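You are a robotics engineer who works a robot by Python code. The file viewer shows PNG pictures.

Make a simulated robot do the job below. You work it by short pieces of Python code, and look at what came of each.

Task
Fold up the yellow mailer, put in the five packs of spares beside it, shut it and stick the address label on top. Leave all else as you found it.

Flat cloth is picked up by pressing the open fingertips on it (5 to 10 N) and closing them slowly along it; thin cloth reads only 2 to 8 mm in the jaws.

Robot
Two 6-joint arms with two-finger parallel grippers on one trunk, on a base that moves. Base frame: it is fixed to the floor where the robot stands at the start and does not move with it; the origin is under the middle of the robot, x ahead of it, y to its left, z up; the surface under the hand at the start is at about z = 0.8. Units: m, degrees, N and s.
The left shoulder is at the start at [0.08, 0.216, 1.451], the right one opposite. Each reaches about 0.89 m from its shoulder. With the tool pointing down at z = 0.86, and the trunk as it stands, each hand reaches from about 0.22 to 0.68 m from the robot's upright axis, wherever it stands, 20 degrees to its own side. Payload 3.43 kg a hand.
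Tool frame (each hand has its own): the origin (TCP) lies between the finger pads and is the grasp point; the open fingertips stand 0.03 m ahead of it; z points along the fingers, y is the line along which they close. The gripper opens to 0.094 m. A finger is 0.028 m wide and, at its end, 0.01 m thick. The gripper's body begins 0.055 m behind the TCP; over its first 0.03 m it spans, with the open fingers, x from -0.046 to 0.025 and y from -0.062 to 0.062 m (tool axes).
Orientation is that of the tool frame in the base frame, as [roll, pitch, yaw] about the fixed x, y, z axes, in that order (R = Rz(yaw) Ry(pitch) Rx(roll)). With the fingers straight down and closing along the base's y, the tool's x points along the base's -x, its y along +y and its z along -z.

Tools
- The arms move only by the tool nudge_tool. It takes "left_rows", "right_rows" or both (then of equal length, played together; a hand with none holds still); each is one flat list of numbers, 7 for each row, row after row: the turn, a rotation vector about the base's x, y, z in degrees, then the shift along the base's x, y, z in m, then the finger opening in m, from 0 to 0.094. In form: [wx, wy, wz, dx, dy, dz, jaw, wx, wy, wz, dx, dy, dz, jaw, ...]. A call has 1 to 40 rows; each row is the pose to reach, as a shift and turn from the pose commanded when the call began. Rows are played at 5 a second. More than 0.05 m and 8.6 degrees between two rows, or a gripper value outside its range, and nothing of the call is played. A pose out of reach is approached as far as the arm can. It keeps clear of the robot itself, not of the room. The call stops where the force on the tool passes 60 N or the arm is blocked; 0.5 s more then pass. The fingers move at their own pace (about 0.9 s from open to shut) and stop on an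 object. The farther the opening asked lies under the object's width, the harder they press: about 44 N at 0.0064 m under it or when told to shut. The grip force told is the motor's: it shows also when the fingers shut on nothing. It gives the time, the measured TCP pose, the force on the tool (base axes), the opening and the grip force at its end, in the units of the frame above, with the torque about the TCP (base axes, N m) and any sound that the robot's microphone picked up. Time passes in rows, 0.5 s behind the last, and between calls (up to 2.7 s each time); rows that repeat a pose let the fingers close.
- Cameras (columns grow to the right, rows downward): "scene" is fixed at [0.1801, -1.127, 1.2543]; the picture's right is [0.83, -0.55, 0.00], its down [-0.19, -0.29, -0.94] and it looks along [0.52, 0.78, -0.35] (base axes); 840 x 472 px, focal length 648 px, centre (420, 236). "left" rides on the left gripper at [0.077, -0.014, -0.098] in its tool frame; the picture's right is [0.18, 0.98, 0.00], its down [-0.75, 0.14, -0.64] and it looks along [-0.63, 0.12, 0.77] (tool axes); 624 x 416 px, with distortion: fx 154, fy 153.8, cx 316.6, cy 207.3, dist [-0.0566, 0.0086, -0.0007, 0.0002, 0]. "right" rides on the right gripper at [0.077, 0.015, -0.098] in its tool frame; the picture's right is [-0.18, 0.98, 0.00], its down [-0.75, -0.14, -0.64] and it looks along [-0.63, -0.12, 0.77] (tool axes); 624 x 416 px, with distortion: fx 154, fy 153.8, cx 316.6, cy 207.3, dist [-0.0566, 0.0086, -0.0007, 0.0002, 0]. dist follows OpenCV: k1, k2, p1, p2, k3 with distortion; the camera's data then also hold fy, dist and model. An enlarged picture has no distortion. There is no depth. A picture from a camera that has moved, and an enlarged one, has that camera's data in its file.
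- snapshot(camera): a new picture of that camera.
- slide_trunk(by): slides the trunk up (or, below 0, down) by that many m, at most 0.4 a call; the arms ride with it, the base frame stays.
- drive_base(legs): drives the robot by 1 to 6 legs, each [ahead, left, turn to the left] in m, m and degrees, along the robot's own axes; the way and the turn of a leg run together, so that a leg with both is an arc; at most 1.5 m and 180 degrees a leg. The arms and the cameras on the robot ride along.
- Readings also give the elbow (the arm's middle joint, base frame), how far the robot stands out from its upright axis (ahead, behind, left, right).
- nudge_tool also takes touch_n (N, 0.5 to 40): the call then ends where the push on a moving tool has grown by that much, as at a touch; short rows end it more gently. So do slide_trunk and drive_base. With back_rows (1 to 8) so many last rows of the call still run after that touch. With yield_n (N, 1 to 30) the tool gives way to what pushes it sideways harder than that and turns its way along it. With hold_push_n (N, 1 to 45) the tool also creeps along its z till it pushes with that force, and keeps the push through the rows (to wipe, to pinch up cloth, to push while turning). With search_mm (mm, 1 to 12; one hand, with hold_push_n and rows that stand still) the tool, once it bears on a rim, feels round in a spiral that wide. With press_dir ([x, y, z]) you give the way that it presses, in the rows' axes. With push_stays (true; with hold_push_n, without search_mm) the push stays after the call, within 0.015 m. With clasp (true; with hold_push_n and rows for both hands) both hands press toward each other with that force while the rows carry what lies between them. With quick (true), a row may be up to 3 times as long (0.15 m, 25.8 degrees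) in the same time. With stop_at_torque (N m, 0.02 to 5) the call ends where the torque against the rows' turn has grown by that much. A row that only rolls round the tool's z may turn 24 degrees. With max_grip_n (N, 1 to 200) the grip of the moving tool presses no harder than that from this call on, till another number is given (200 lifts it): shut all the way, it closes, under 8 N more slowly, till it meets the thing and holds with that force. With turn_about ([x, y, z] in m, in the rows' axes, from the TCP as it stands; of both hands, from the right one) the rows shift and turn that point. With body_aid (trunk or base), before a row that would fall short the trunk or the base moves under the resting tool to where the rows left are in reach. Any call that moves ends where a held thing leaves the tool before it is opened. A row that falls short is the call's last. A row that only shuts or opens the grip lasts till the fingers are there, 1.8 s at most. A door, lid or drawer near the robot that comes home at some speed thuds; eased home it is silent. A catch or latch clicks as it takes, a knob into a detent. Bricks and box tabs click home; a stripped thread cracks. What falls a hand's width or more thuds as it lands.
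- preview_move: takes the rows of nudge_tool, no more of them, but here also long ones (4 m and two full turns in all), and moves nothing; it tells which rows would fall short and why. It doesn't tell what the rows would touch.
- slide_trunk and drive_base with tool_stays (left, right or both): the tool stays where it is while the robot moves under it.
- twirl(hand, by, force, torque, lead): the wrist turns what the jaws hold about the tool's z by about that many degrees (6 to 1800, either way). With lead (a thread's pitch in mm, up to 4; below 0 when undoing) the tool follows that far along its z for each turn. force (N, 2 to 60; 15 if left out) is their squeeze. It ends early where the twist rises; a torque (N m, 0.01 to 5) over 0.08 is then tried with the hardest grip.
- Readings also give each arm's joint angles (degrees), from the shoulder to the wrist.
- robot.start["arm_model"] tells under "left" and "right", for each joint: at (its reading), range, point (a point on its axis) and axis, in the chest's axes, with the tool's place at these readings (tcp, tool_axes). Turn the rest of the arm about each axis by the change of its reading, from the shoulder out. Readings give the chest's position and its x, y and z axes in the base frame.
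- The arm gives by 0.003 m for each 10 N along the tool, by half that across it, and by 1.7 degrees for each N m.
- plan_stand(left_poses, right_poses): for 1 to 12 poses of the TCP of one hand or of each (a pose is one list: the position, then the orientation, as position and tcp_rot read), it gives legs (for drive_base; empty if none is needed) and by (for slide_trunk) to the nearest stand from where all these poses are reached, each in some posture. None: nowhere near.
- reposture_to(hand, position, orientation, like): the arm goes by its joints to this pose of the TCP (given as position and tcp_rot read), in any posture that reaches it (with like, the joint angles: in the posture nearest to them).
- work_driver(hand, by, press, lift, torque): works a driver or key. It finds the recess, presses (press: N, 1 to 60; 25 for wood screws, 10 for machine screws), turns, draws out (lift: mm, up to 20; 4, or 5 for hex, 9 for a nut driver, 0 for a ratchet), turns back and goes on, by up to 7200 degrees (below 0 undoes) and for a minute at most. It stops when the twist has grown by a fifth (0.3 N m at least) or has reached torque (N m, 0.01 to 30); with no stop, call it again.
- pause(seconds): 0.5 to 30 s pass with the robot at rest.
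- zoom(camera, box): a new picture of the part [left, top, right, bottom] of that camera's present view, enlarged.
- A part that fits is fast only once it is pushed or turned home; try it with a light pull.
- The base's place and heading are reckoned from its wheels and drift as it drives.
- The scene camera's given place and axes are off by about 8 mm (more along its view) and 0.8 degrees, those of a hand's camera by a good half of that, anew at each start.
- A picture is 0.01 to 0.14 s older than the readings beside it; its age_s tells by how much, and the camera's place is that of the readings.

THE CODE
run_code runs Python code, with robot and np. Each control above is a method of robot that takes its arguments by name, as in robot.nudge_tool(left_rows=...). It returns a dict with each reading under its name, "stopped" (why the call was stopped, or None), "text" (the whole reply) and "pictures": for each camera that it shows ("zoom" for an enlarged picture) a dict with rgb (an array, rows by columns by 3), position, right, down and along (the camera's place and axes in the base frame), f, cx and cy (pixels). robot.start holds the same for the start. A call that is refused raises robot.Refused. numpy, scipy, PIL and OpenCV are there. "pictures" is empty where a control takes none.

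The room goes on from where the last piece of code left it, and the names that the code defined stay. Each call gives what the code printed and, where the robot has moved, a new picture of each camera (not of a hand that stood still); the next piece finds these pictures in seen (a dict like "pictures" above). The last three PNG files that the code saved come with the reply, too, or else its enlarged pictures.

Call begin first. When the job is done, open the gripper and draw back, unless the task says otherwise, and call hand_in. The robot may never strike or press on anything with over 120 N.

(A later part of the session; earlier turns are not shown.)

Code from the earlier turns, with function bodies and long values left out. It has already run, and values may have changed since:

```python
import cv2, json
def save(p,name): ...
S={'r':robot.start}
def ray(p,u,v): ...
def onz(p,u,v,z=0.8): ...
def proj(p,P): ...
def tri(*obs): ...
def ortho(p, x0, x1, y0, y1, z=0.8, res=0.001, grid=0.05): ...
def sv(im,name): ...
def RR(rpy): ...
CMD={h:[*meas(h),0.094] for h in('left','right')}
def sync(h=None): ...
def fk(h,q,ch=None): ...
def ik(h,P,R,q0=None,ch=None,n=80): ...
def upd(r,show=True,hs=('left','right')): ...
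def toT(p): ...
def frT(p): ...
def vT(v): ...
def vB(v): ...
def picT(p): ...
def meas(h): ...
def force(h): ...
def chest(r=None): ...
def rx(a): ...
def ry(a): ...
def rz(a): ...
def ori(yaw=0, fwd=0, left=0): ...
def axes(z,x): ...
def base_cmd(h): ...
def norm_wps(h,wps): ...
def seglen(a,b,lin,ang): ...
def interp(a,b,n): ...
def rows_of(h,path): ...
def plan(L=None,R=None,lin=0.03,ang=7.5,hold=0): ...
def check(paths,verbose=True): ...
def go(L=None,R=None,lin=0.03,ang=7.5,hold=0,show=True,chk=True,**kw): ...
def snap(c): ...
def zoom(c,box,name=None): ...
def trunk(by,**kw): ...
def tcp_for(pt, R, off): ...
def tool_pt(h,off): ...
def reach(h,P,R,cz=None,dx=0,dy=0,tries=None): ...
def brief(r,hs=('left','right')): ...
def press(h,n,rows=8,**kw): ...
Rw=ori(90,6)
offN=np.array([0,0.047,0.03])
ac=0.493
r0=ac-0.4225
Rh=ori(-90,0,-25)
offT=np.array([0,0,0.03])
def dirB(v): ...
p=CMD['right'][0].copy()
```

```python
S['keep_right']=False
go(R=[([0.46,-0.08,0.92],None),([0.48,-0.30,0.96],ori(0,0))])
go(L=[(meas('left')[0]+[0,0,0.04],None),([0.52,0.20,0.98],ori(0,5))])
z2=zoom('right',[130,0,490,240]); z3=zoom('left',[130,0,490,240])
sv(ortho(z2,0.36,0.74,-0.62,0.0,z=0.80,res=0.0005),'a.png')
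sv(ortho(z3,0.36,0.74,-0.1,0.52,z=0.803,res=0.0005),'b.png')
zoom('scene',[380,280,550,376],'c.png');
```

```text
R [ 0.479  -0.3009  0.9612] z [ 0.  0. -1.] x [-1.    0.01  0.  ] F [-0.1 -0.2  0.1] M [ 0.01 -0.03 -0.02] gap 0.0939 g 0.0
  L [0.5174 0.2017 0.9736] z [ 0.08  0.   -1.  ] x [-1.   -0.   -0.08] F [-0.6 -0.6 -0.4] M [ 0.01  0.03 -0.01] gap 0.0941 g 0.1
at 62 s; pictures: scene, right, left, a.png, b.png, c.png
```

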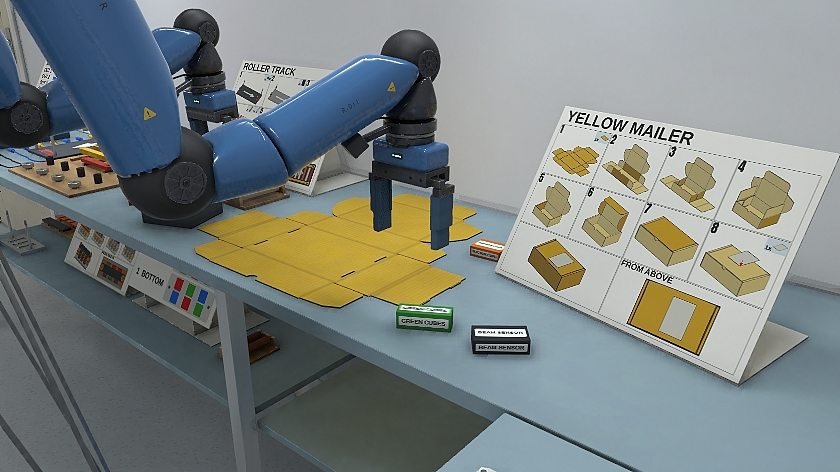

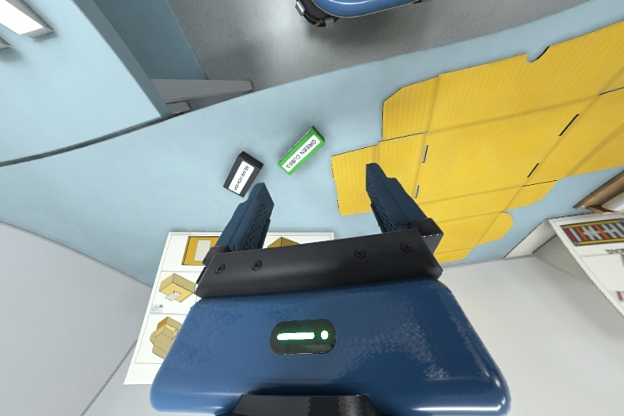

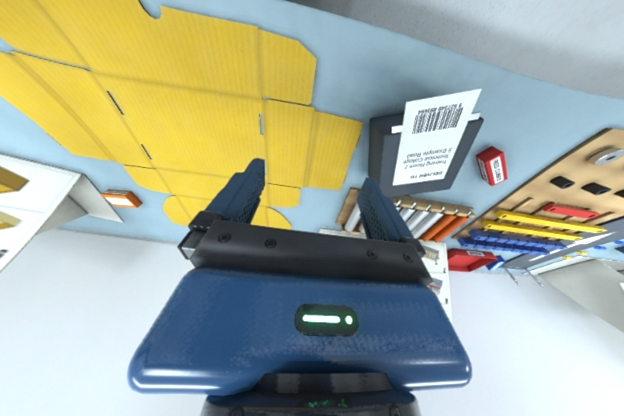

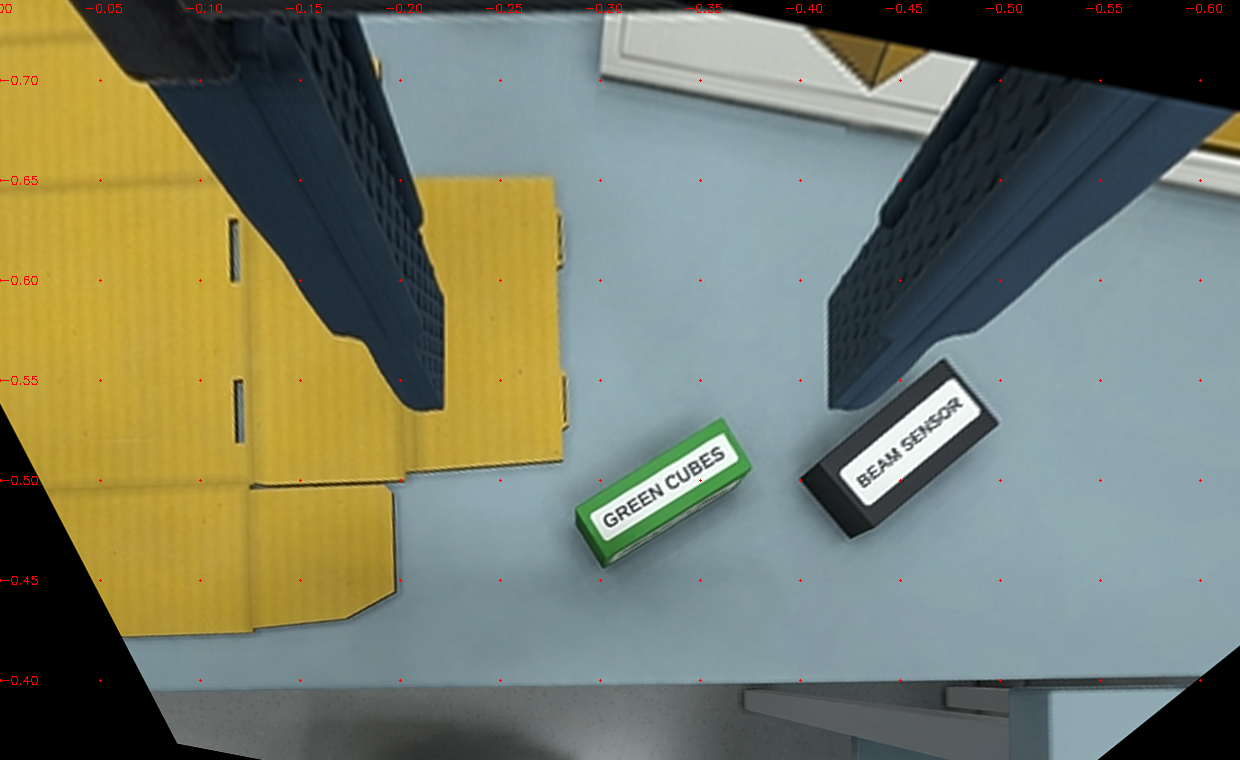

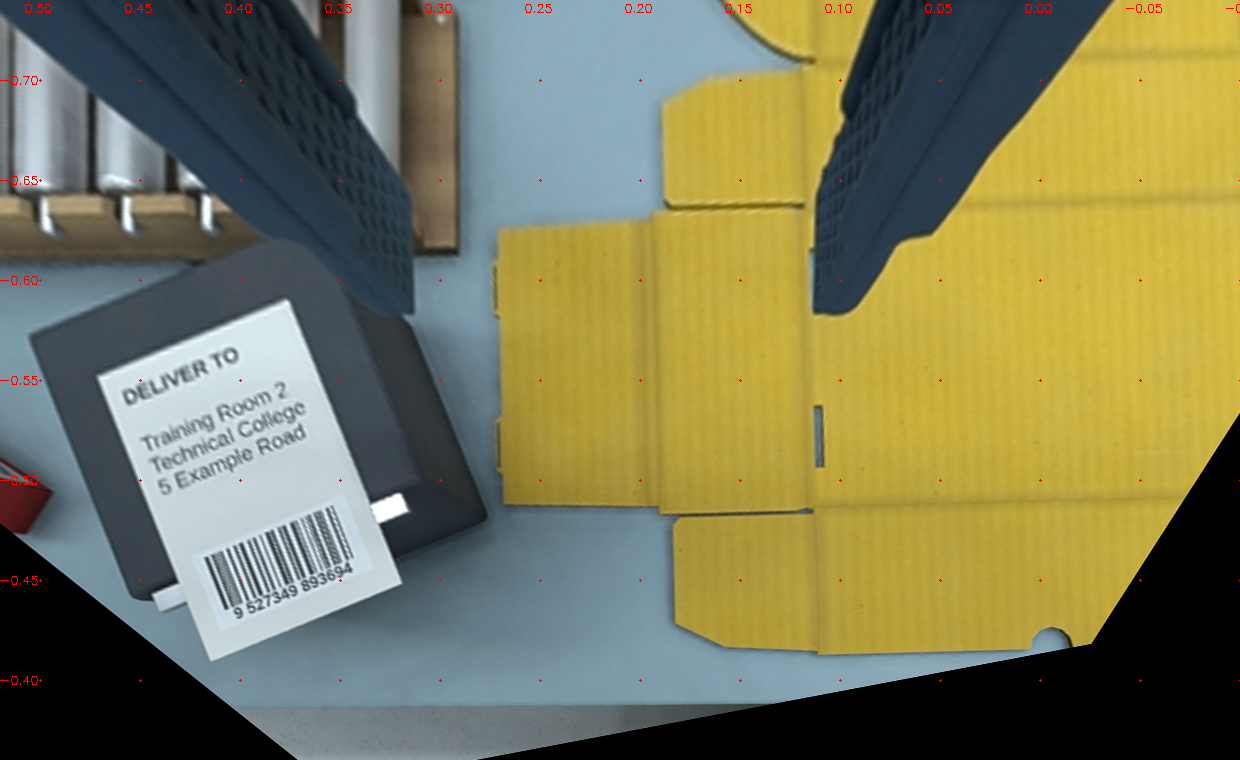

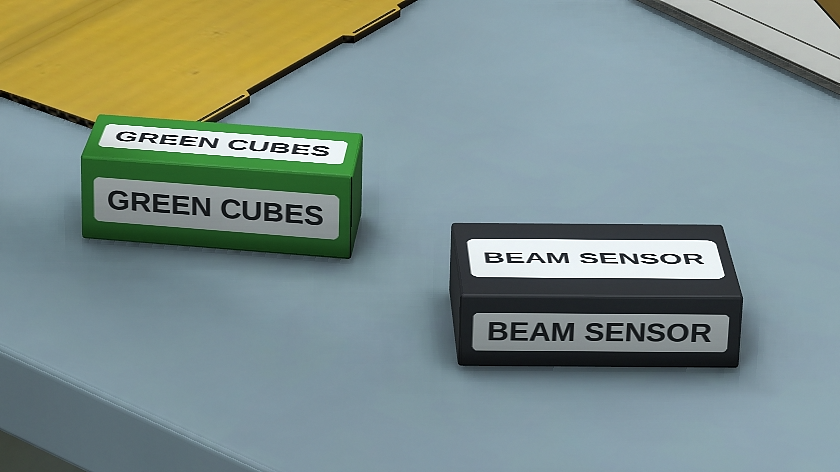

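```python
Rg=ori(-57.6)
go(R=[([0.485,-0.326,0.90],Rg,0.06)])
go(R=[([0.485,-0.326,0.835],Rg,0.06)],lin=0.015)
zoom('right',[220,100,420,234],'a.png')
go(R=[(None,None,0.0)],hold=6,max_grip_n=15)
```

```text
R [ 0.4811 -0.3258  0.9008] z [-0.   -0.01 -1.  ] x [-0.54  0.84 -0.  ] F [-1.  -0.2  0.1] M [-0.    0.03  0.01] gap 0.0599 g 0.0
  R [ 0.4856 -0.3269  0.8339] z [-0.  0. -1.] x [-0.54  0.84  0.  ] F [-0.2 -0.6 -0.2] M [-0.02  0.02  0.02] gap 0.0599 g 0.1
  R [ 0.4843 -0.3258  0.8348] z [ 0.01  0.   -1.  ] x [-0.53  0.85 -0.  ] F [-0.5  0.4  0. ] M [-0.01  0.01  0.  ] gap 0.0263 g 12.1
at 71 s; pictures: scene, right, a.png
```

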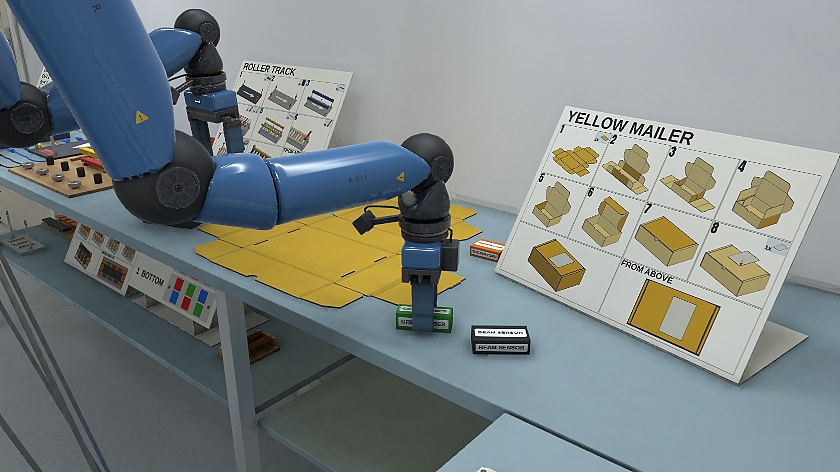

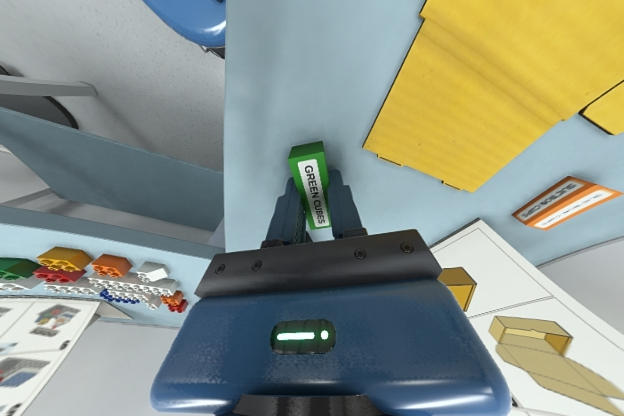

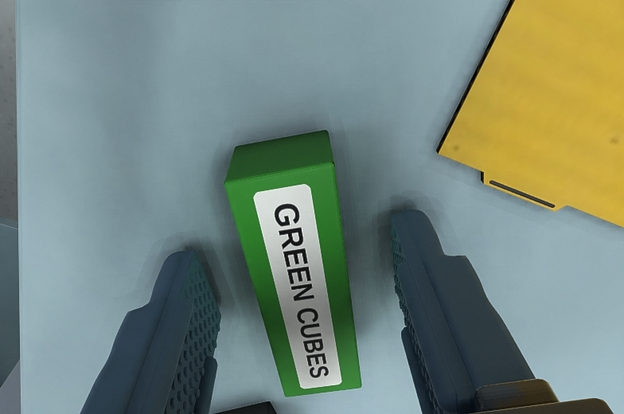

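```python
go(R=[([0.485,-0.326,0.90],None),([0.47,-0.57,0.90],None),([0.47,-0.57,0.845],None)])
go(R=[([0.47,-0.57,0.830],None)],lin=0.002,touch_n=3)
go(R=[(None,None,0.055)],hold=3)
go(R=[([0.47,-0.57,0.92],None),([0.50,-0.25,0.94],ori(0))],max_grip_n=200)
```

```text
R [ 0.4721 -0.5701  0.8437] z [ 0.01  0.   -1.  ] x [-0.53  0.85 -0.  ] F [-0.3 -0.2 -1.1] M [ 0.01 -0.04  0.05] gap 0.0263 g 11.9
  R [ 0.4696 -0.5706  0.8358] z [ 0.01  0.   -1.  ] x [-0.53  0.85 -0.  ] F [ 0.5 -0.2  2.3] M [ 0.   -0.03  0.02] gap 0.0263 g 11.5
  STOPPED stopped in row 7 (right hand): the force on the tool changed by as much as was asked; the commanded pose now l
  R [ 0.4698 -0.5708  0.8355] z [ 0.01  0.   -1.  ] x [-0.53  0.85 -0.  ] F [ 0.5  0.3 -0.4] M [ 0.03  0.   -0.01] gap 0.0553 g 0.1
  R [ 0.5001 -0.2491  0.9401] z [-0.01 -0.   -1.  ] x [-1.   -0.01  0.01] F [ 1.1  0.2 -0.7] M [0.03 0.03 0.01] gap 0.0553 g 0.1
at 80 s; pictures: scene, right
```

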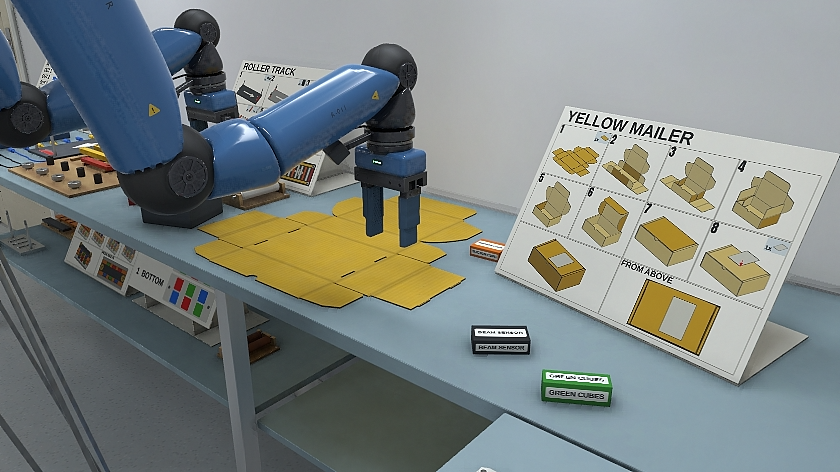

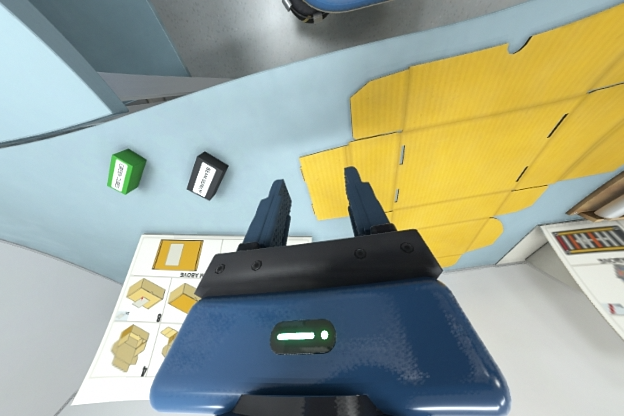

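```python
Rh=ori(-90)
go(L=[([0.585,0.03,0.93],Rh,0.06),([0.585,0.01,0.845],Rh,0.06)])
go(L=[([0.585,0.01,0.82],Rh)],lin=0.002,touch_n=3)
p=CMD['left'][0].copy()
go(L=[(p,None)],hold=4,hold_push_n=8)
p=CMD['left'][0].copy()
go(L=[(p+[0,-0.012,0],None),(p+[-0.062,-0.025,0],None)],lin=0.005,hold_push_n=8)
go(L=[(meas('left')[0]+[0,0,0.02],None)],lin=0.005)
go(R=[([0.46,-0.20,0.96],ori(0))])
z2=zoom('right',[230,0,590,240])
sv(ortho(z2,0.30,0.70,-0.36,0.28,z=0.803,res=0.0005),'a.png')
```

```text
L [0.5845 0.0102 0.8474] z [-0.01 -0.   -1.  ] x [-0.  1. -0.] F [-0.9 -0.5 -0.3] M [-0.02 -0.    0.02] gap 0.06 g 0.1
  L [0.5855 0.0089 0.8334] z [-0. -0. -1.] x [-0.  1.  0.] F [1.1 0.4 1.2] M [ 0.01  0.06 -0.03] gap 0.06 g 0.1
  STOPPED stopped in row 8 (left hand): the force on the tool changed by as much as was asked; the commanded pose now li
  L [0.585  0.0085 0.8331] z [ 0. -0. -1.] x [-0.  1. -0.] F [-2.3 -0.6  8.1] M [0.03 0.   0.  ] gap 0.0601 g 0.1
  L [ 0.5213 -0.0145  0.8325] z [-0. -0. -1.] x [-0.  1.  0.] F [1.4 2.  8.8] M [ 0.07  0.1  -0.06] gap 0.0601 g 1.1
  L [ 0.5234 -0.0159  0.8527] z [ 0. -0. -1.] x [-0.  1. -0.] F [-1.1  0.   0.4] M [0.01 0.03 0.02] gap 0.06 g 0.0
  R [ 0.4591 -0.198   0.9602] z [-0. -0. -1.] x [-1. -0.  0.] F [ 0.5 -0.2  0.3] M [-0.01 -0.03 -0.01] gap 0.0553 g 0.1
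at 93 s; pictures: scene, right, left, a.png
```

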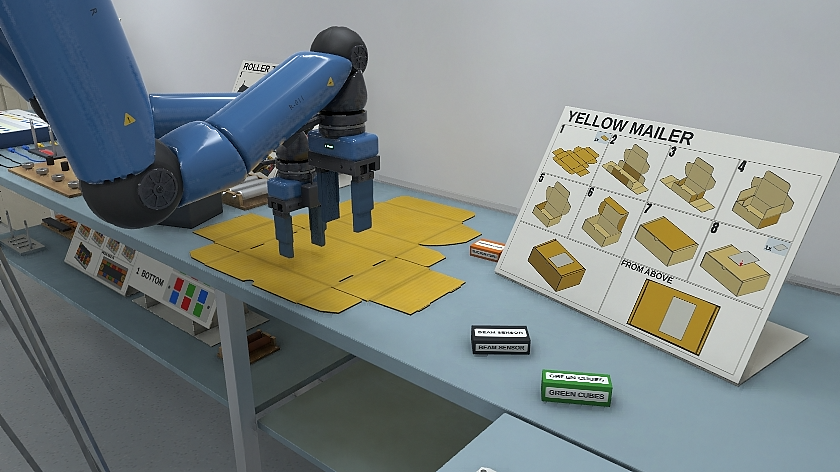

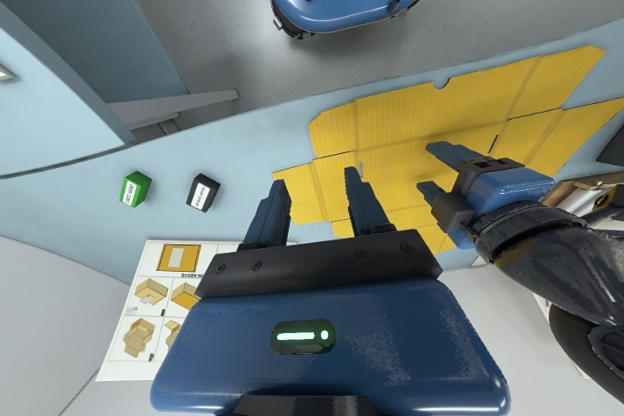

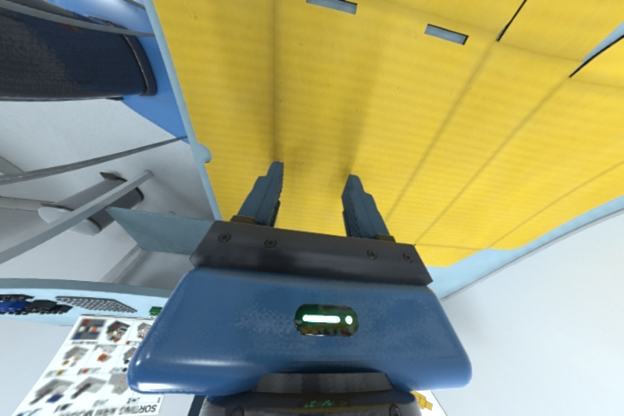

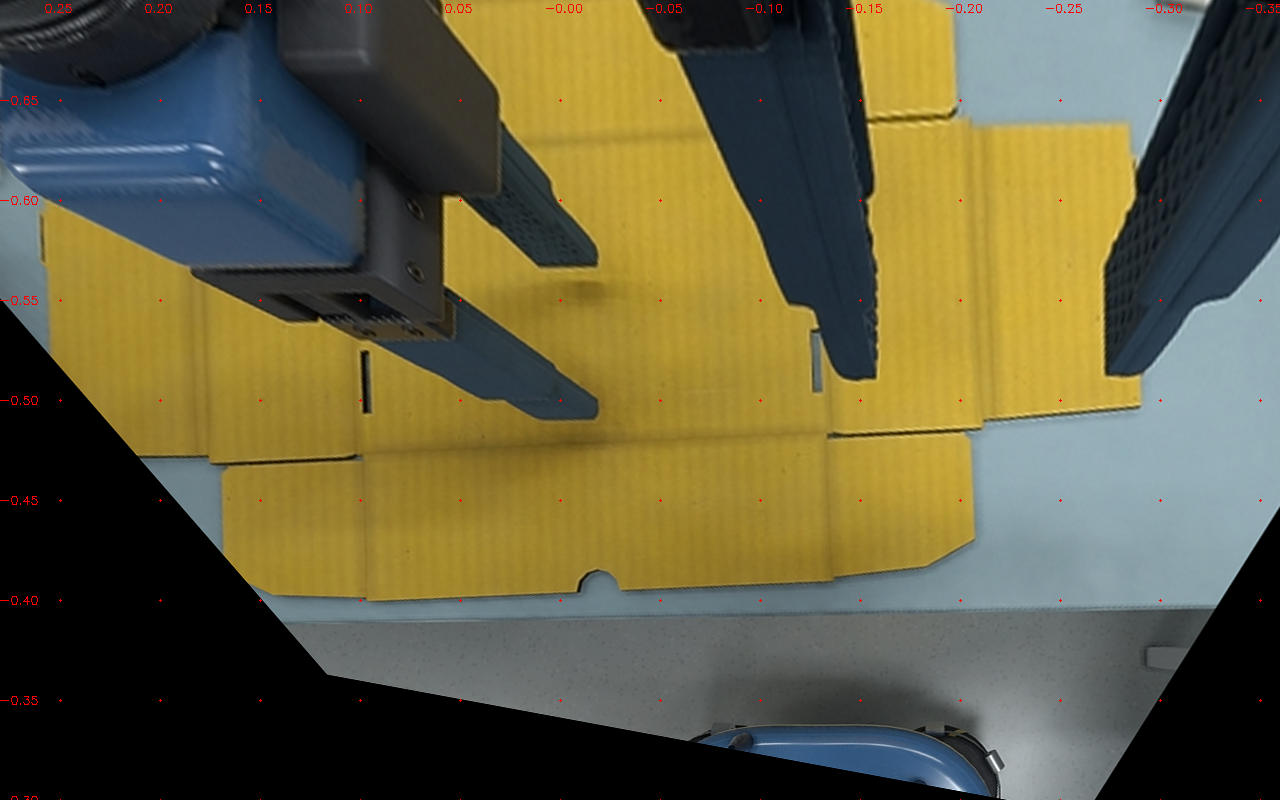

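```python
R0=ori(0)
go(L=[([0.54,0.05,0.93],None,0.0),([0.645,0.21,0.90],R0,0.0),([0.645,0.21,0.84],R0,0.0)],R=[([0.55,-0.22,0.95],R0,0.0),([0.665,-0.24,0.90],R0,0.0),([0.665,-0.24,0.84],R0,0.0)],max_grip_n=10)
zoom('left',[230,90,410,210],'a.png');zoom('right',[230,90,410,210],'b.png');
```

```text
IK right worst 0.0126 row 17 / 18 [  2.  47.   0.  22.  -0. -68.  -2.] maxstep 16
Traceback (most recent call last):
  File "code22", line 3, in <module>
    go(L=[([0.54,0.05,0.93],None,0.0),([0.645,0.21,0.90],R0,0.0),([0.645,0.21,0.84],R0,0.0)],R=[([0.55,-0.22,0.95],R0,0.0),([0.665,-0.24,0.90],R0,0.0),([0.665,-0.24,0.84],R0,0.0)],max_grip_n=10)
    ~~^^^^^^^^^^^^^^^^^^^^^^^^^^^^^^^^^^^^^^^^^^^^^^^^^^^^^^^^^^^^^^^^^^^^^^^^^^^^^^^^^^^^^^^^^^^^^^^^^^^^^^^^^^^^^^^^^^^^^^^^^^^^^^^^^^^^^^^^^^^^^^^^^^^^^^^^^^^^^^^^^^^^^^^^^^^^^^^^^^^^^^^^^^^^
  File "code7", line 77, in go
    if chk and not check(paths,False): raise RuntimeError('ik check failed')
                                       ^^^^^^^^^^^^^^^^^^^^^^^^^^^^^^^^^^^^^
RuntimeError: ik check failed
at 93 s; pictures: none, as the robot has not moved
```

```python
go(L=[([0.56,0.08,0.90],None,0.0),([0.60,0.21,0.90],R0,0.0)],R=[([0.55,-0.22,0.93],R0,0.0),([0.62,-0.24,0.90],R0,0.0)],max_grip_n=10)
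trunk(1.375-chest()[0][2],tool_stays='both')
go(L=[([0.645,0.21,0.88],R0),([0.645,0.21,0.84],R0)],R=[([0.662,-0.24,0.88],R0),([0.662,-0.24,0.84],R0)])
zoom('left',[230,90,410,210],'a.png');zoom('right',[230,90,410,210],'b.png');
```

```text
L [0.601  0.2109 0.8994] z [-0. -0. -1.] x [-1.  0. -0.] F [-0.2 -0.   0.1] M [0.03 0.03 0.03] gap 0.0121 g 0.1
  R [ 0.621  -0.2423  0.9011] z [-0.01  0.   -1.  ] x [-1.    0.    0.01] F [-0.7 -0.3  0.7] M [-0.02  0.03  0.01] gap 0.0 g 12.0
  L [0.6    0.21   0.9008] z [-0. -0. -1.] x [-1.  0. -0.] F [-0.2  0.5  0.6] M [ 0.    0.04 -0.04] gap 0.0 g 0.0
  R [ 0.6209 -0.2428  0.9011] z [-0.  0. -1.] x [-1.  0.  0.] F [0.6 1.2 0.6] M [ 0.03 -0.01  0.02] gap 0.0 g 21.2
  travel [-0.706, 0.134] chest [-0.0016 -0.0009  1.3772]
  L [0.645  0.2111 0.8395] z [ 0.    0.01 -1.  ] x [-1.  0. -0.] F [-0.7 -0.1 -0.6] M [-0.01  0.02 -0.01] gap 0.0 g 0.0
  R [ 0.6637 -0.2387  0.8385] z [ 0.01  0.   -1.  ] x [-1.   -0.01 -0.01] F [-0.1  0.5 -0.3] M [ 0.01 -0.01  0.02] gap 0.0 g 21.0
at 100 s; pictures: scene, right, left, a.png, b.png
```

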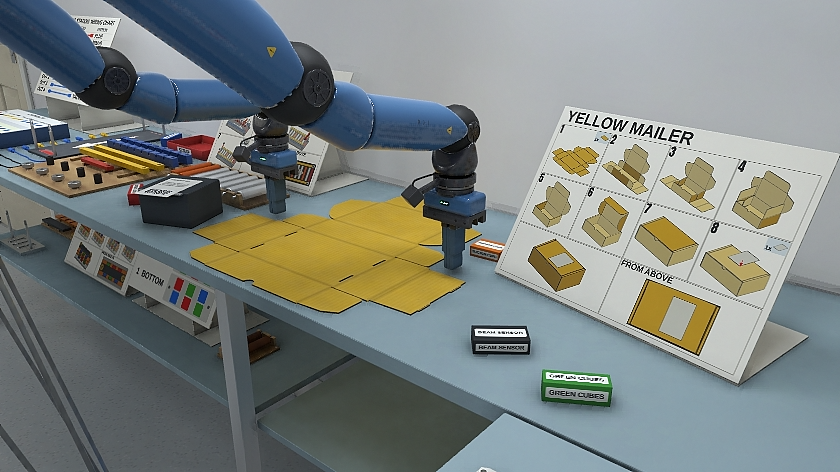

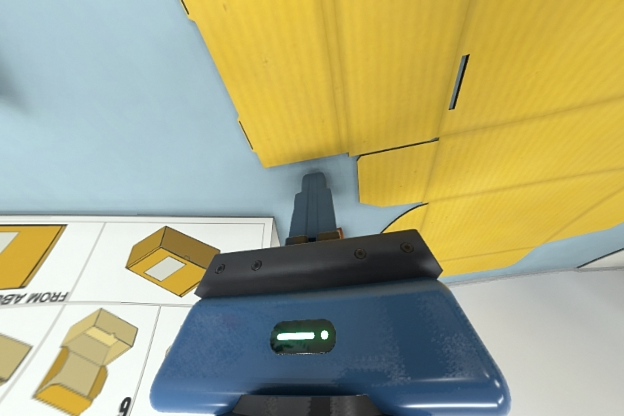

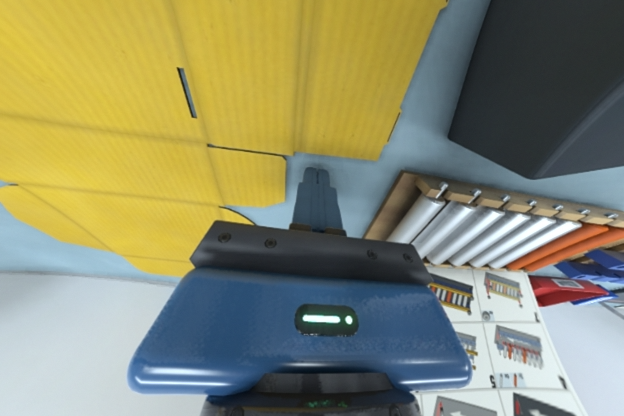

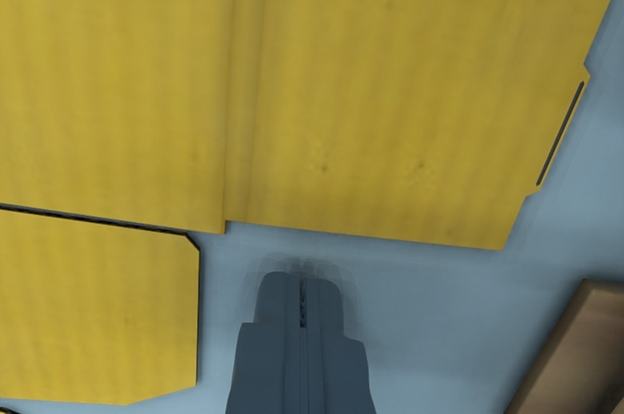

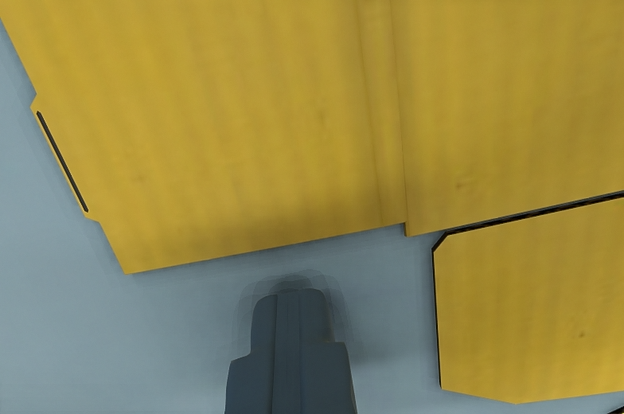

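```python
go(L=[([0.643,0.21,0.8305],R0)],R=[([0.662,-0.24,0.8305],R0)],lin=0.004,hold=1)
go(L=[([0.635,0.21,0.8305],R0),([0.580,0.205,0.8305],R0)],R=[([0.645,-0.24,0.8305],R0),([0.586,-0.245,0.8305],R0)],lin=0.006)
go(L=[([0.586,0.205,0.85],R0),([0.56,0.18,0.92],ori(0,8))],R=[([0.592,-0.245,0.85],R0),([0.46,-0.20,0.92],ori(0,8))])
z2=zoom('right',[230,0,590,240])
sv(ortho(z2,0.30,0.70,-0.36,0.28,z=0.803,res=0.0005),'a.png')
```

```text
L [0.6434 0.2105 0.8292] z [-0.01 -0.   -1.  ] x [-1.    0.    0.01] F [-0.2 -0.1 -0.5] M [0.03 0.   0.01] gap 0.0 g 0.0
  R [ 0.6616 -0.2404  0.8314] z [-0.   -0.01 -1.  ] x [-1.    0.01  0.  ] F [0.  0.5 0.3] M [-0.01  0.    0.  ] gap 0.0 g 21.1
  L [0.579  0.2037 0.8313] z [ 0.    0.01 -1.  ] x [-1.  0. -0.] F [0.4 0.3 0.8] M [-0.01  0.04  0.02] gap 0.0 g 0.0
  R [ 0.5845 -0.2455  0.8308] z [-0.    0.01 -1.  ] x [-1. -0.  0.] F [ 0.4 -0.3 -0.2] M [ 0.01 -0.01  0.03] gap 0.0 g 21.2
  L [0.5602 0.1801 0.9196] z [ 0.14 -0.   -0.99] x [-0.99 -0.01 -0.14] F [ 0.4  0.5 -0.8] M [0.01 0.03 0.  ] gap 0.0 g 0.1
  R [ 0.4614 -0.1993  0.918 ] z [ 0.14  0.   -0.99] x [-0.99  0.01 -0.14] F [ 0.3  0.5 -0.5] M [ 0.01  0.01 -0.03] gap 0.0 g 20.4
at 106 s; pictures: scene, right, left, a.png
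```

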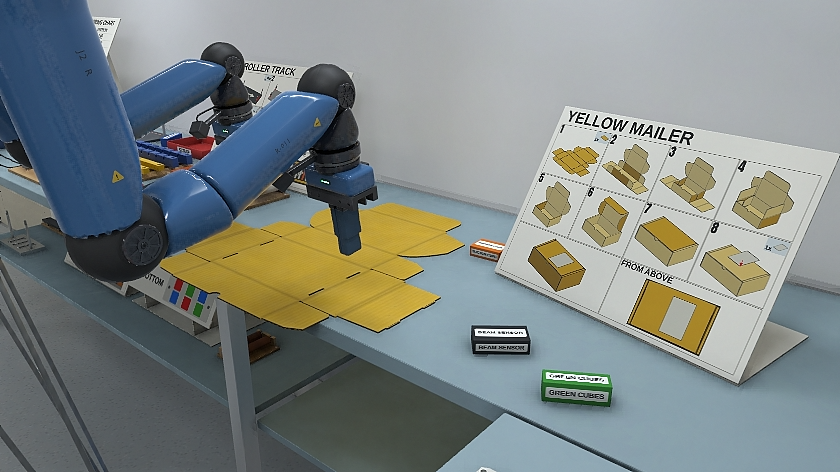

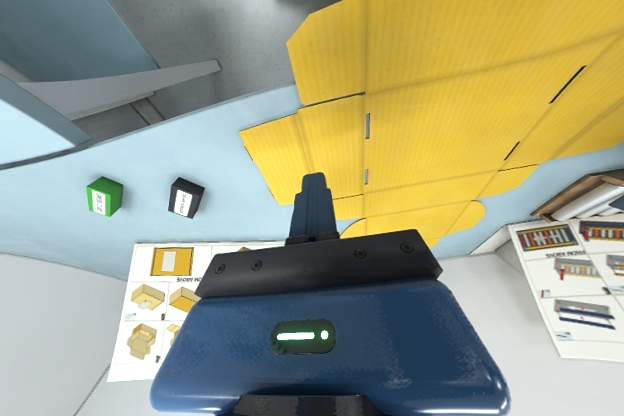

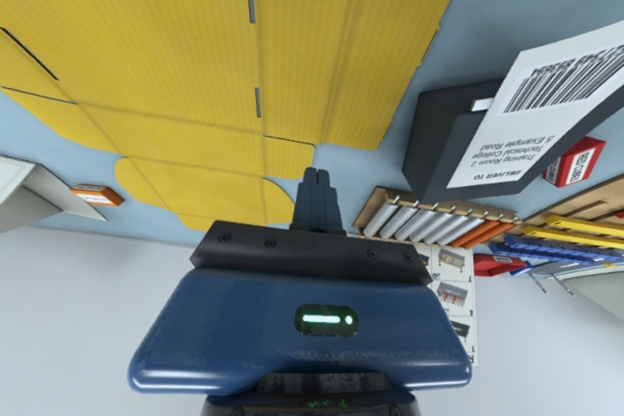

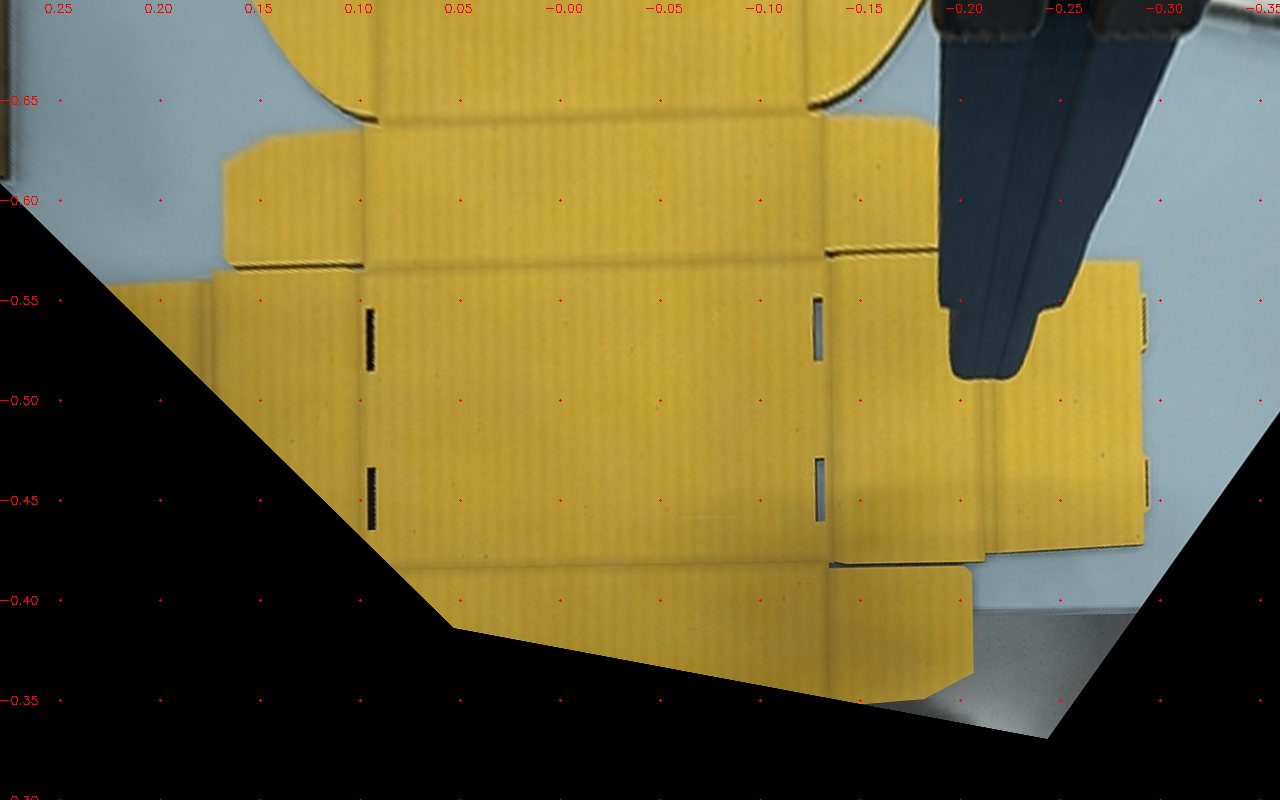

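```python
Rh=ori(-90)
go(L=[([0.525,0.05,0.90],Rh,0.04),([0.525,0.05,0.845],Rh,0.04)],max_grip_n=200)
go(L=[([0.525,0.05,0.82],Rh)],lin=0.002,touch_n=3)
press('left',15)
AC=0.419; ZC=0.8015
def fw_pose(th,l=-0.09,fwd=50):
    R=ori(90,fwd); t=np.radians(th)
    u=np.array([-np.cos(t),0,np.sin(t)]); n=np.array([np.sin(t),0,np.cos(t)])
    c=np.array([AC,l,ZC])-0.0015*n
    if th<=90-fwd: return tcp_for(c+0.075*u,R,[0,0.047,0.015]),R
    return tcp_for(c+0.060*u,R,[0,0.047,0.03]),R
p,Rw=fw_pose(-8)
paths=plan(R=[([0.40,-0.16,0.92],ori(45,30),0.094),(p+[-0.035,0,0.06],Rw),(p+[-0.035,0,0.0],Rw),(p,Rw)]+[fw_pose(t) for t in range(0,130,10)])
check(paths)
for t in(-8,40,90,120): print(reach('right',*fw_pose(t))[:2])
```

```text
L [0.5268 0.0492 0.8442] z [-0.    0.01 -1.  ] x [0.   1.   0.01] F [0.3 0.4 0. ] M [ 0.02 -0.01  0.  ] gap 0.04 g 0.0
  L [0.5244 0.0489 0.8331] z [ 0.  0. -1.] x [0. 1. 0.] F [-0.3 -0.   1.5] M [-0.02  0.03  0.  ] gap 0.04 g 0.1
  STOPPED stopped in row 8 (left hand): the force on the tool changed by as much as was asked; the commanded pose now li
  L [0.5244 0.0489 0.833 ] z [ 0.  0. -1.] x [0. 1. 0.] F [-2.9  3.5 16.7] M [-0.01  0.17 -0.02] gap 0.04 g 0.0
  ik right [-30. -16.   0. 117. -27. -58. -55.] elbow [ 0.02 -0.25  1.02] wrist [ 0.3  -0.09  1.04] min elbow z 1.01
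(array([-44.3846, -26.9098,   0.    , 111.0365, -42.401 , -52.3649, -28.6916]), np.float64(0.00015628400220535642))
(array([-41.1139, -26.2127,   0.    , 121.2672, -35.9245, -58.8005, -40.1446]), np.float64(1.4103937345110966e-05))
(array([-33.6291, -20.094 ,   0.    , 121.258 , -29.213 , -59.9517, -51.2212]), np.float64(3.284526064642467e-05))
(array([-29.8759, -15.9802,   0.    , 116.8179, -26.6311, -57.9318, -54.8392]), np.float64(7.147798271387586e-05))
at 114 s; pictures: scene, left
```

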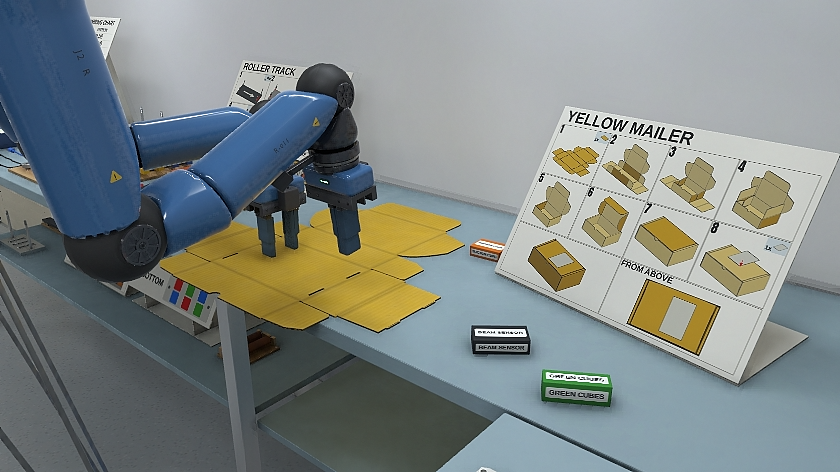

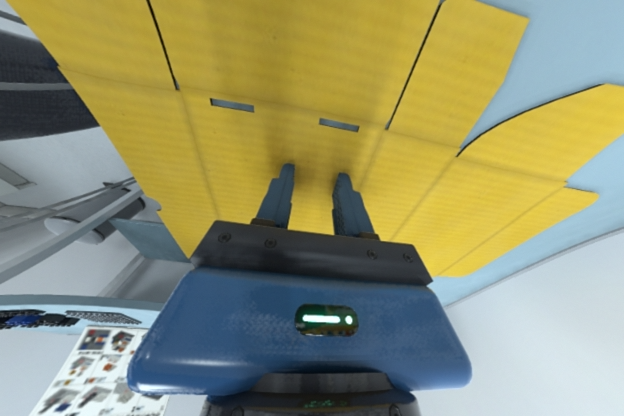

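```python
p,Rw=fw_pose(-8)
go(R=[([0.40,-0.16,0.92],ori(45,30),0.094),(p+[-0.035,0,0.06],Rw),(p+[-0.035,0,0.0],Rw),(p,Rw)],hold=3)
S['keep_right']=True
for th in (5,10,20,30,45):
    go(R=[fw_pose(th)],lin=0.006,hold=4); 
zoom('scene',[150,180,380,340],'a.png')
for th in (35,25,15,5,-8):
    go(R=[fw_pose(th)],lin=0.006,hold=4); 
zoom('scene',[150,180,380,340],'b.png');
```

```text
R [ 0.3662 -0.0906  0.8355] z [ 0.77  0.   -0.64] x [ 0. -1.  0.] F [ 0.9 -0.8  0.2] M [-0.01  0.01 -0.01] gap 0.0936 g 0.0
  R [ 0.3649 -0.0908  0.8513] z [ 0.77  0.   -0.64] x [ 0. -1.  0.] F [-0.7 -0.1 -1.9] M [ 0.   -0.02  0.02] gap 0.0938 g 0.4
  R [ 0.3651 -0.0917  0.8578] z [ 0.77  0.   -0.64] x [ 0. -1.  0.] F [-0.5  0.2 -1.4] M [-0.03 -0.    0.01] gap 0.0939 g 0.8
  R [ 0.3692 -0.0907  0.8708] z [ 0.77 -0.   -0.64] x [ 0. -1.  0.] F [-2.1 -1.3 -2.9] M [-0.12 -0.04  0.04] gap 0.094 g 2.0
  R [ 0.3745 -0.0902  0.8827] z [ 0.76  0.   -0.64] x [ 0. -1.  0.] F [-1.8 -2.  -3.9] M [-0.08 -0.01  0.06] gap 0.094 g 2.2
  R [ 0.3856 -0.0918  0.8969] z [ 0.76 -0.   -0.65] x [ 0.   -1.    0.01] F [-3.  -2.7 -3.9] M [-0.19  0.14  0.07] gap 0.094 g 2.1
  R [ 0.3781 -0.0912  0.888 ] z [ 0.76  0.   -0.64] x [ 0. -1.  0.] F [-0.5 -0.7 -0.7] M [-0.07 -0.03  0.02] gap 0.0936 g 0.9
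  R [ 0.3705 -0.0895  0.8762] z [ 0.76  0.   -0.64] x [ 0. -1.  0.] F [-0.1  0.3 -1.2] M [ 0.01 -0.    0.01] gap 0.0938 g 0.5
  R [ 0.3681 -0.089   0.8645] z [ 0.76  0.   -0.64] x [ 0. -1.  0.] F [-0.5  0.9  0.3] M [-0.01  0.01 -0.03] gap 0.0938 g 0.1
  R [ 0.3656 -0.0898  0.8515] z [ 0.76  0.   -0.64] x [ 0. -1.  0.] F [-0.4 -0.6  0.5] M [-0.01  0.    0.01] gap 0.0938 g 0.0
  R [ 0.3672 -0.0892  0.8332] z [ 0.76  0.   -0.64] x [ 0. -1.  0.] F [ 0.1 -0.5 -0.2] M [ 0.    0.   -0.04] gap 0.0938 g 0.0
at 134 s; pictures: scene, right, a.png, b.png
```

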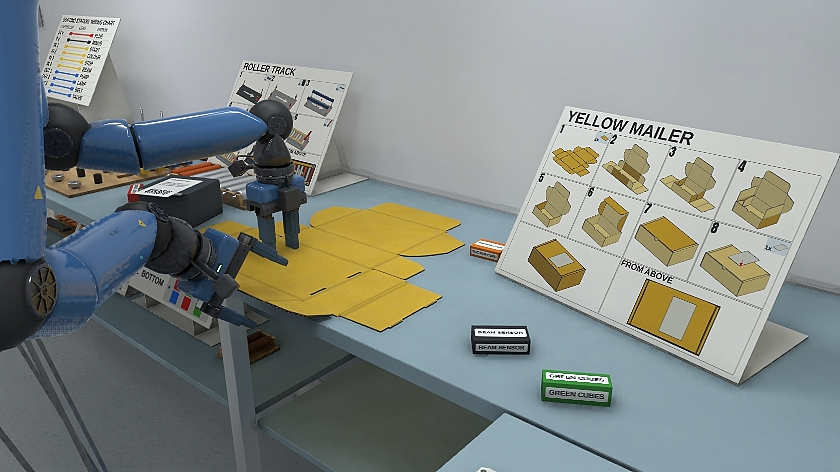

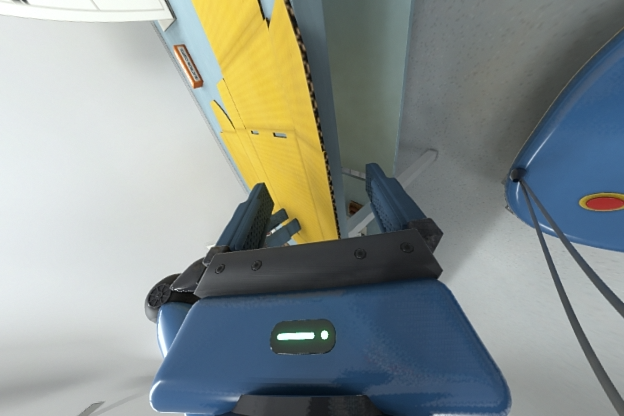

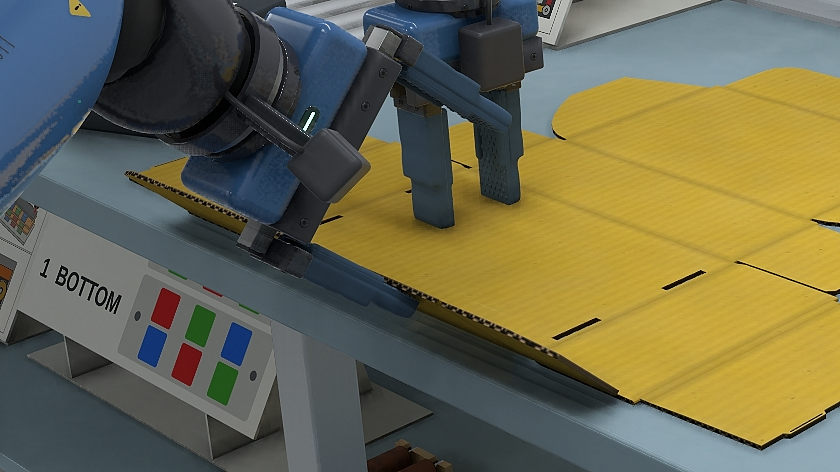

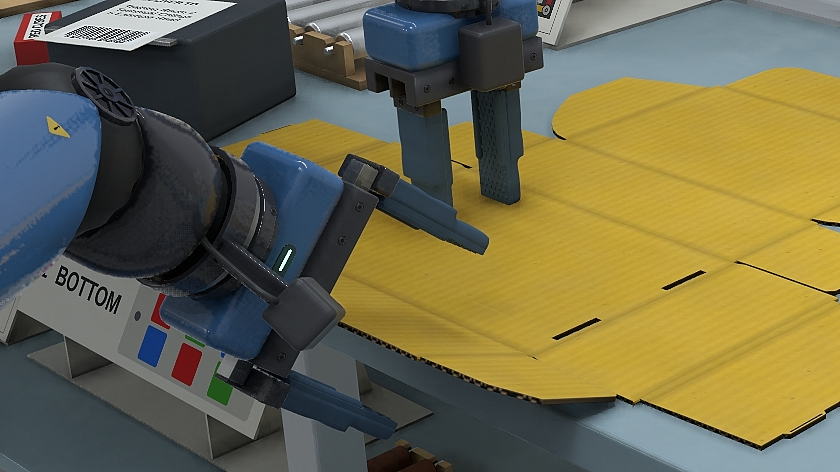

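```python
BX=dict(c=np.array([0.4935,-0.018,0.8015]),yaw=1.0,front=19,back=0,lid=0,tuck=0,dL=0,dR=0,eFL=0,eFR=0,eBL=0,eBR=0,oL=0,oR=0,s1L=0,s2L=0,s1R=0,s2R=0,pitch=0)
HX,HY,HW=0.0765,0.120,0.1172
def child(F,o,u,ang):
    # F: 4x4 of parent; o origin in parent's plane; u outward direction in parent's plane; valley fold by ang
    u=np.array([u[0],u[1],0.]); n=np.array([0,0,1.]); v=np.cross(n,u); t=np.radians(ang)
    M=np.eye(4); M[:3,0]=u*np.cos(t)+n*np.sin(t); M[:3,1]=v; M[:3,2]=n*np.cos(t)-u*np.sin(t); M[:3,3]=[o[0],o[1],0]
    return F@M
def rect(h,w,w2=None): w2=w2 or w; return np.array([[0,-w],[h,-w2],[h,w2],[0,w]])
def panels(B=None,**kw):
    B=dict(B or BX); B.update(kw); P={}
    F=np.eye(4); F[:3,:3]=(rz(B['yaw'])).as_matrix(); F[:3,3]=B['c']
    if B['pitch']:
        G=np.eye(4); G[:3,:3]=ry(B['pitch']).as_matrix(); G[:3,3]=np.array([HX,0,0])-G[:3,:3]@[HX,0,0]; F=F@G
    P['base']=(F,np.array([[-HX,-HY],[HX,-HY],[HX,HY],[-HX,HY]]))
    Ff=child(F,(-HX,0),(-1,0),B['front']); P['front']=(Ff,rect(0.075,HW))
    Fb=child(F,(HX,0),(1,0),B['back']); P['back']=(Fb,rect(0.074,HW))
    ear=np.array([[0,0.003],[0.069,0.003],[0.072,0.006],[0.072,0.056],[0.047,0.069],[0,0.073]])
    for nm,Fw,s in(('eFL',Ff,-1),('eFR',Ff,1),('eBL',Fb,1),('eBR',Fb,-1)):
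        P[nm]=(child(Fw,(0,s*HW),(0,s),B[nm]),ear*[1,-s])
    Fl=child(Fb,(0.074,0),(1,0),B['lid']); P['lid']=(Fl,rect(0.149,0.1085))
    P['tuck']=(child(Fl,(0.149,0),(1,0),B['tuck']),np.array([[0,-0.105],[0.05,-0.105],[0.063,-0.099],[0.068,-0.087],[0.068,0.087],[0.063,0.099],[0.05,0.105],[0,0.105]]))
    dust=np.array([[0,0.003],[0.015,0.005],[0.035,0.018],[0.052,0.039],[0.066,0.063],[0.066,0.119],[0,0.142]])
    for nm,s in(('dL',1),('dR',-1)): P[nm]=(child(Fl,(0,s*0.1085),(0,s),B[nm]),dust*[1,-s])
    for k,s in(('L',1),('R',-1)):
        Fo=child(F,(0,s*HY),(0,s),B['o'+k]); P['o'+k]=(Fo,rect(0.076,0.076))
        Fs=child(Fo,(0.076,0),(1,0),B['s1'+k]); P['s'+k]=(Fs,rect(0.0065,0.0715))
        Fi=child(Fs,(0.0065,0),(1,0),B['s2'+k]); P['i'+k]=(Fi,rect(0.073,0.0715,0.070))
    return P
def ppt(P,name,u,v,n=0): return (P[name][0]@np.array([u,v,n,1.]))[:3]
def poly3(P,name,n=0): return np.array([ppt(P,name,u,v,n) for u,v in P[name][1]])
def overlay(pic,name=None,P=None,hands=False,only=None,scale=1,n=0):
    im=np.ascontiguousarray(np.asarray(pic['rgb']).astype(np.uint8)); P=P or panels()
    if scale!=1: im=cv2.resize(im,None,fx=scale,fy=scale,interpolation=cv2.INTER_CUBIC)
    def line(a,b,col):
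        X=a+(b-a)*np.linspace(0,1,10)[:,None]; d=(X-pic['position']); 
        ok=(d@pic['along'])>0.3*np.linalg.norm(d,axis=1); X=X[ok]
        if len(X)>1: cv2.polylines(im,[np.round(((proj(pic,X)+0.5)*scale-0.5)*8).astype(np.int32)],False,col,1,cv2.LINE_AA,3)
    for k in P:
        if only and k not in only: continue
        X=poly3(P,k,n)
        for i in range(len(X)): line(X[i],X[(i+1)%len(X)],(255,0,0))
    if hands:
        for h in('left','right'):
            p,R=meas(h)
            for nm,lo,hi in hand_boxes(h,S['r'][h+'_finger_gap']):
                C=np.array([[x,y,z] for x in(lo[0],hi[0]) for y in(lo[1],hi[1]) for z in(lo[2],hi[2])]); C=R.apply(C)+p
                for i in range(8):
                    for b in(1,2,4):
                        if not i&b: line(C[i],C[i|b],(0,255,0))
    if name: sv(im,name)
    return im
def hand_boxes(h,g):
    s=-1 if h=='left' else 1; w=max(0.05,g/2+0.015)
    return [('f+',(-0.014,g/2,0.005),(0.014,g/2+0.01,0.03)),('f-',(-0.014,-g/2-0.01,0.005),(0.014,-g/2,0.03)),
     ('F+',(-0.015,g/2,-0.055),(0.015,g/2+0.015,0.005)),('F-',(-0.015,-g/2-0.015,-0.055),(0.015,-g/2,0.005)),
     ('body',(-0.046,-w,-0.085),(0.025,w,-0.055)),('house',(-0.04,-0.052,-0.125),(0.03,0.052,-0.085)),
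     ('bbox',(-0.065,-0.02,-0.125),(-0.04,0.02,-0.075)),('cam',(0.062,s*0.014-0.022,-0.13),(0.105,s*0.014+0.022,-0.085)),
     ('brk',(0.03,-0.012,-0.16),(0.085,0.012,-0.12)),('wr',(-0.042,-0.042,-0.17),(0.042,0.042,-0.125))]
zs=zoom('scene',[150,160,490,351]); overlay(zs,'a.png',hands=True); save(zs,'b.png')
zl=snap('left'); overlay(zl,'c.png',scale=1.5);
```

```text
at 134 s; pictures: a.png, b.png, c.png
```

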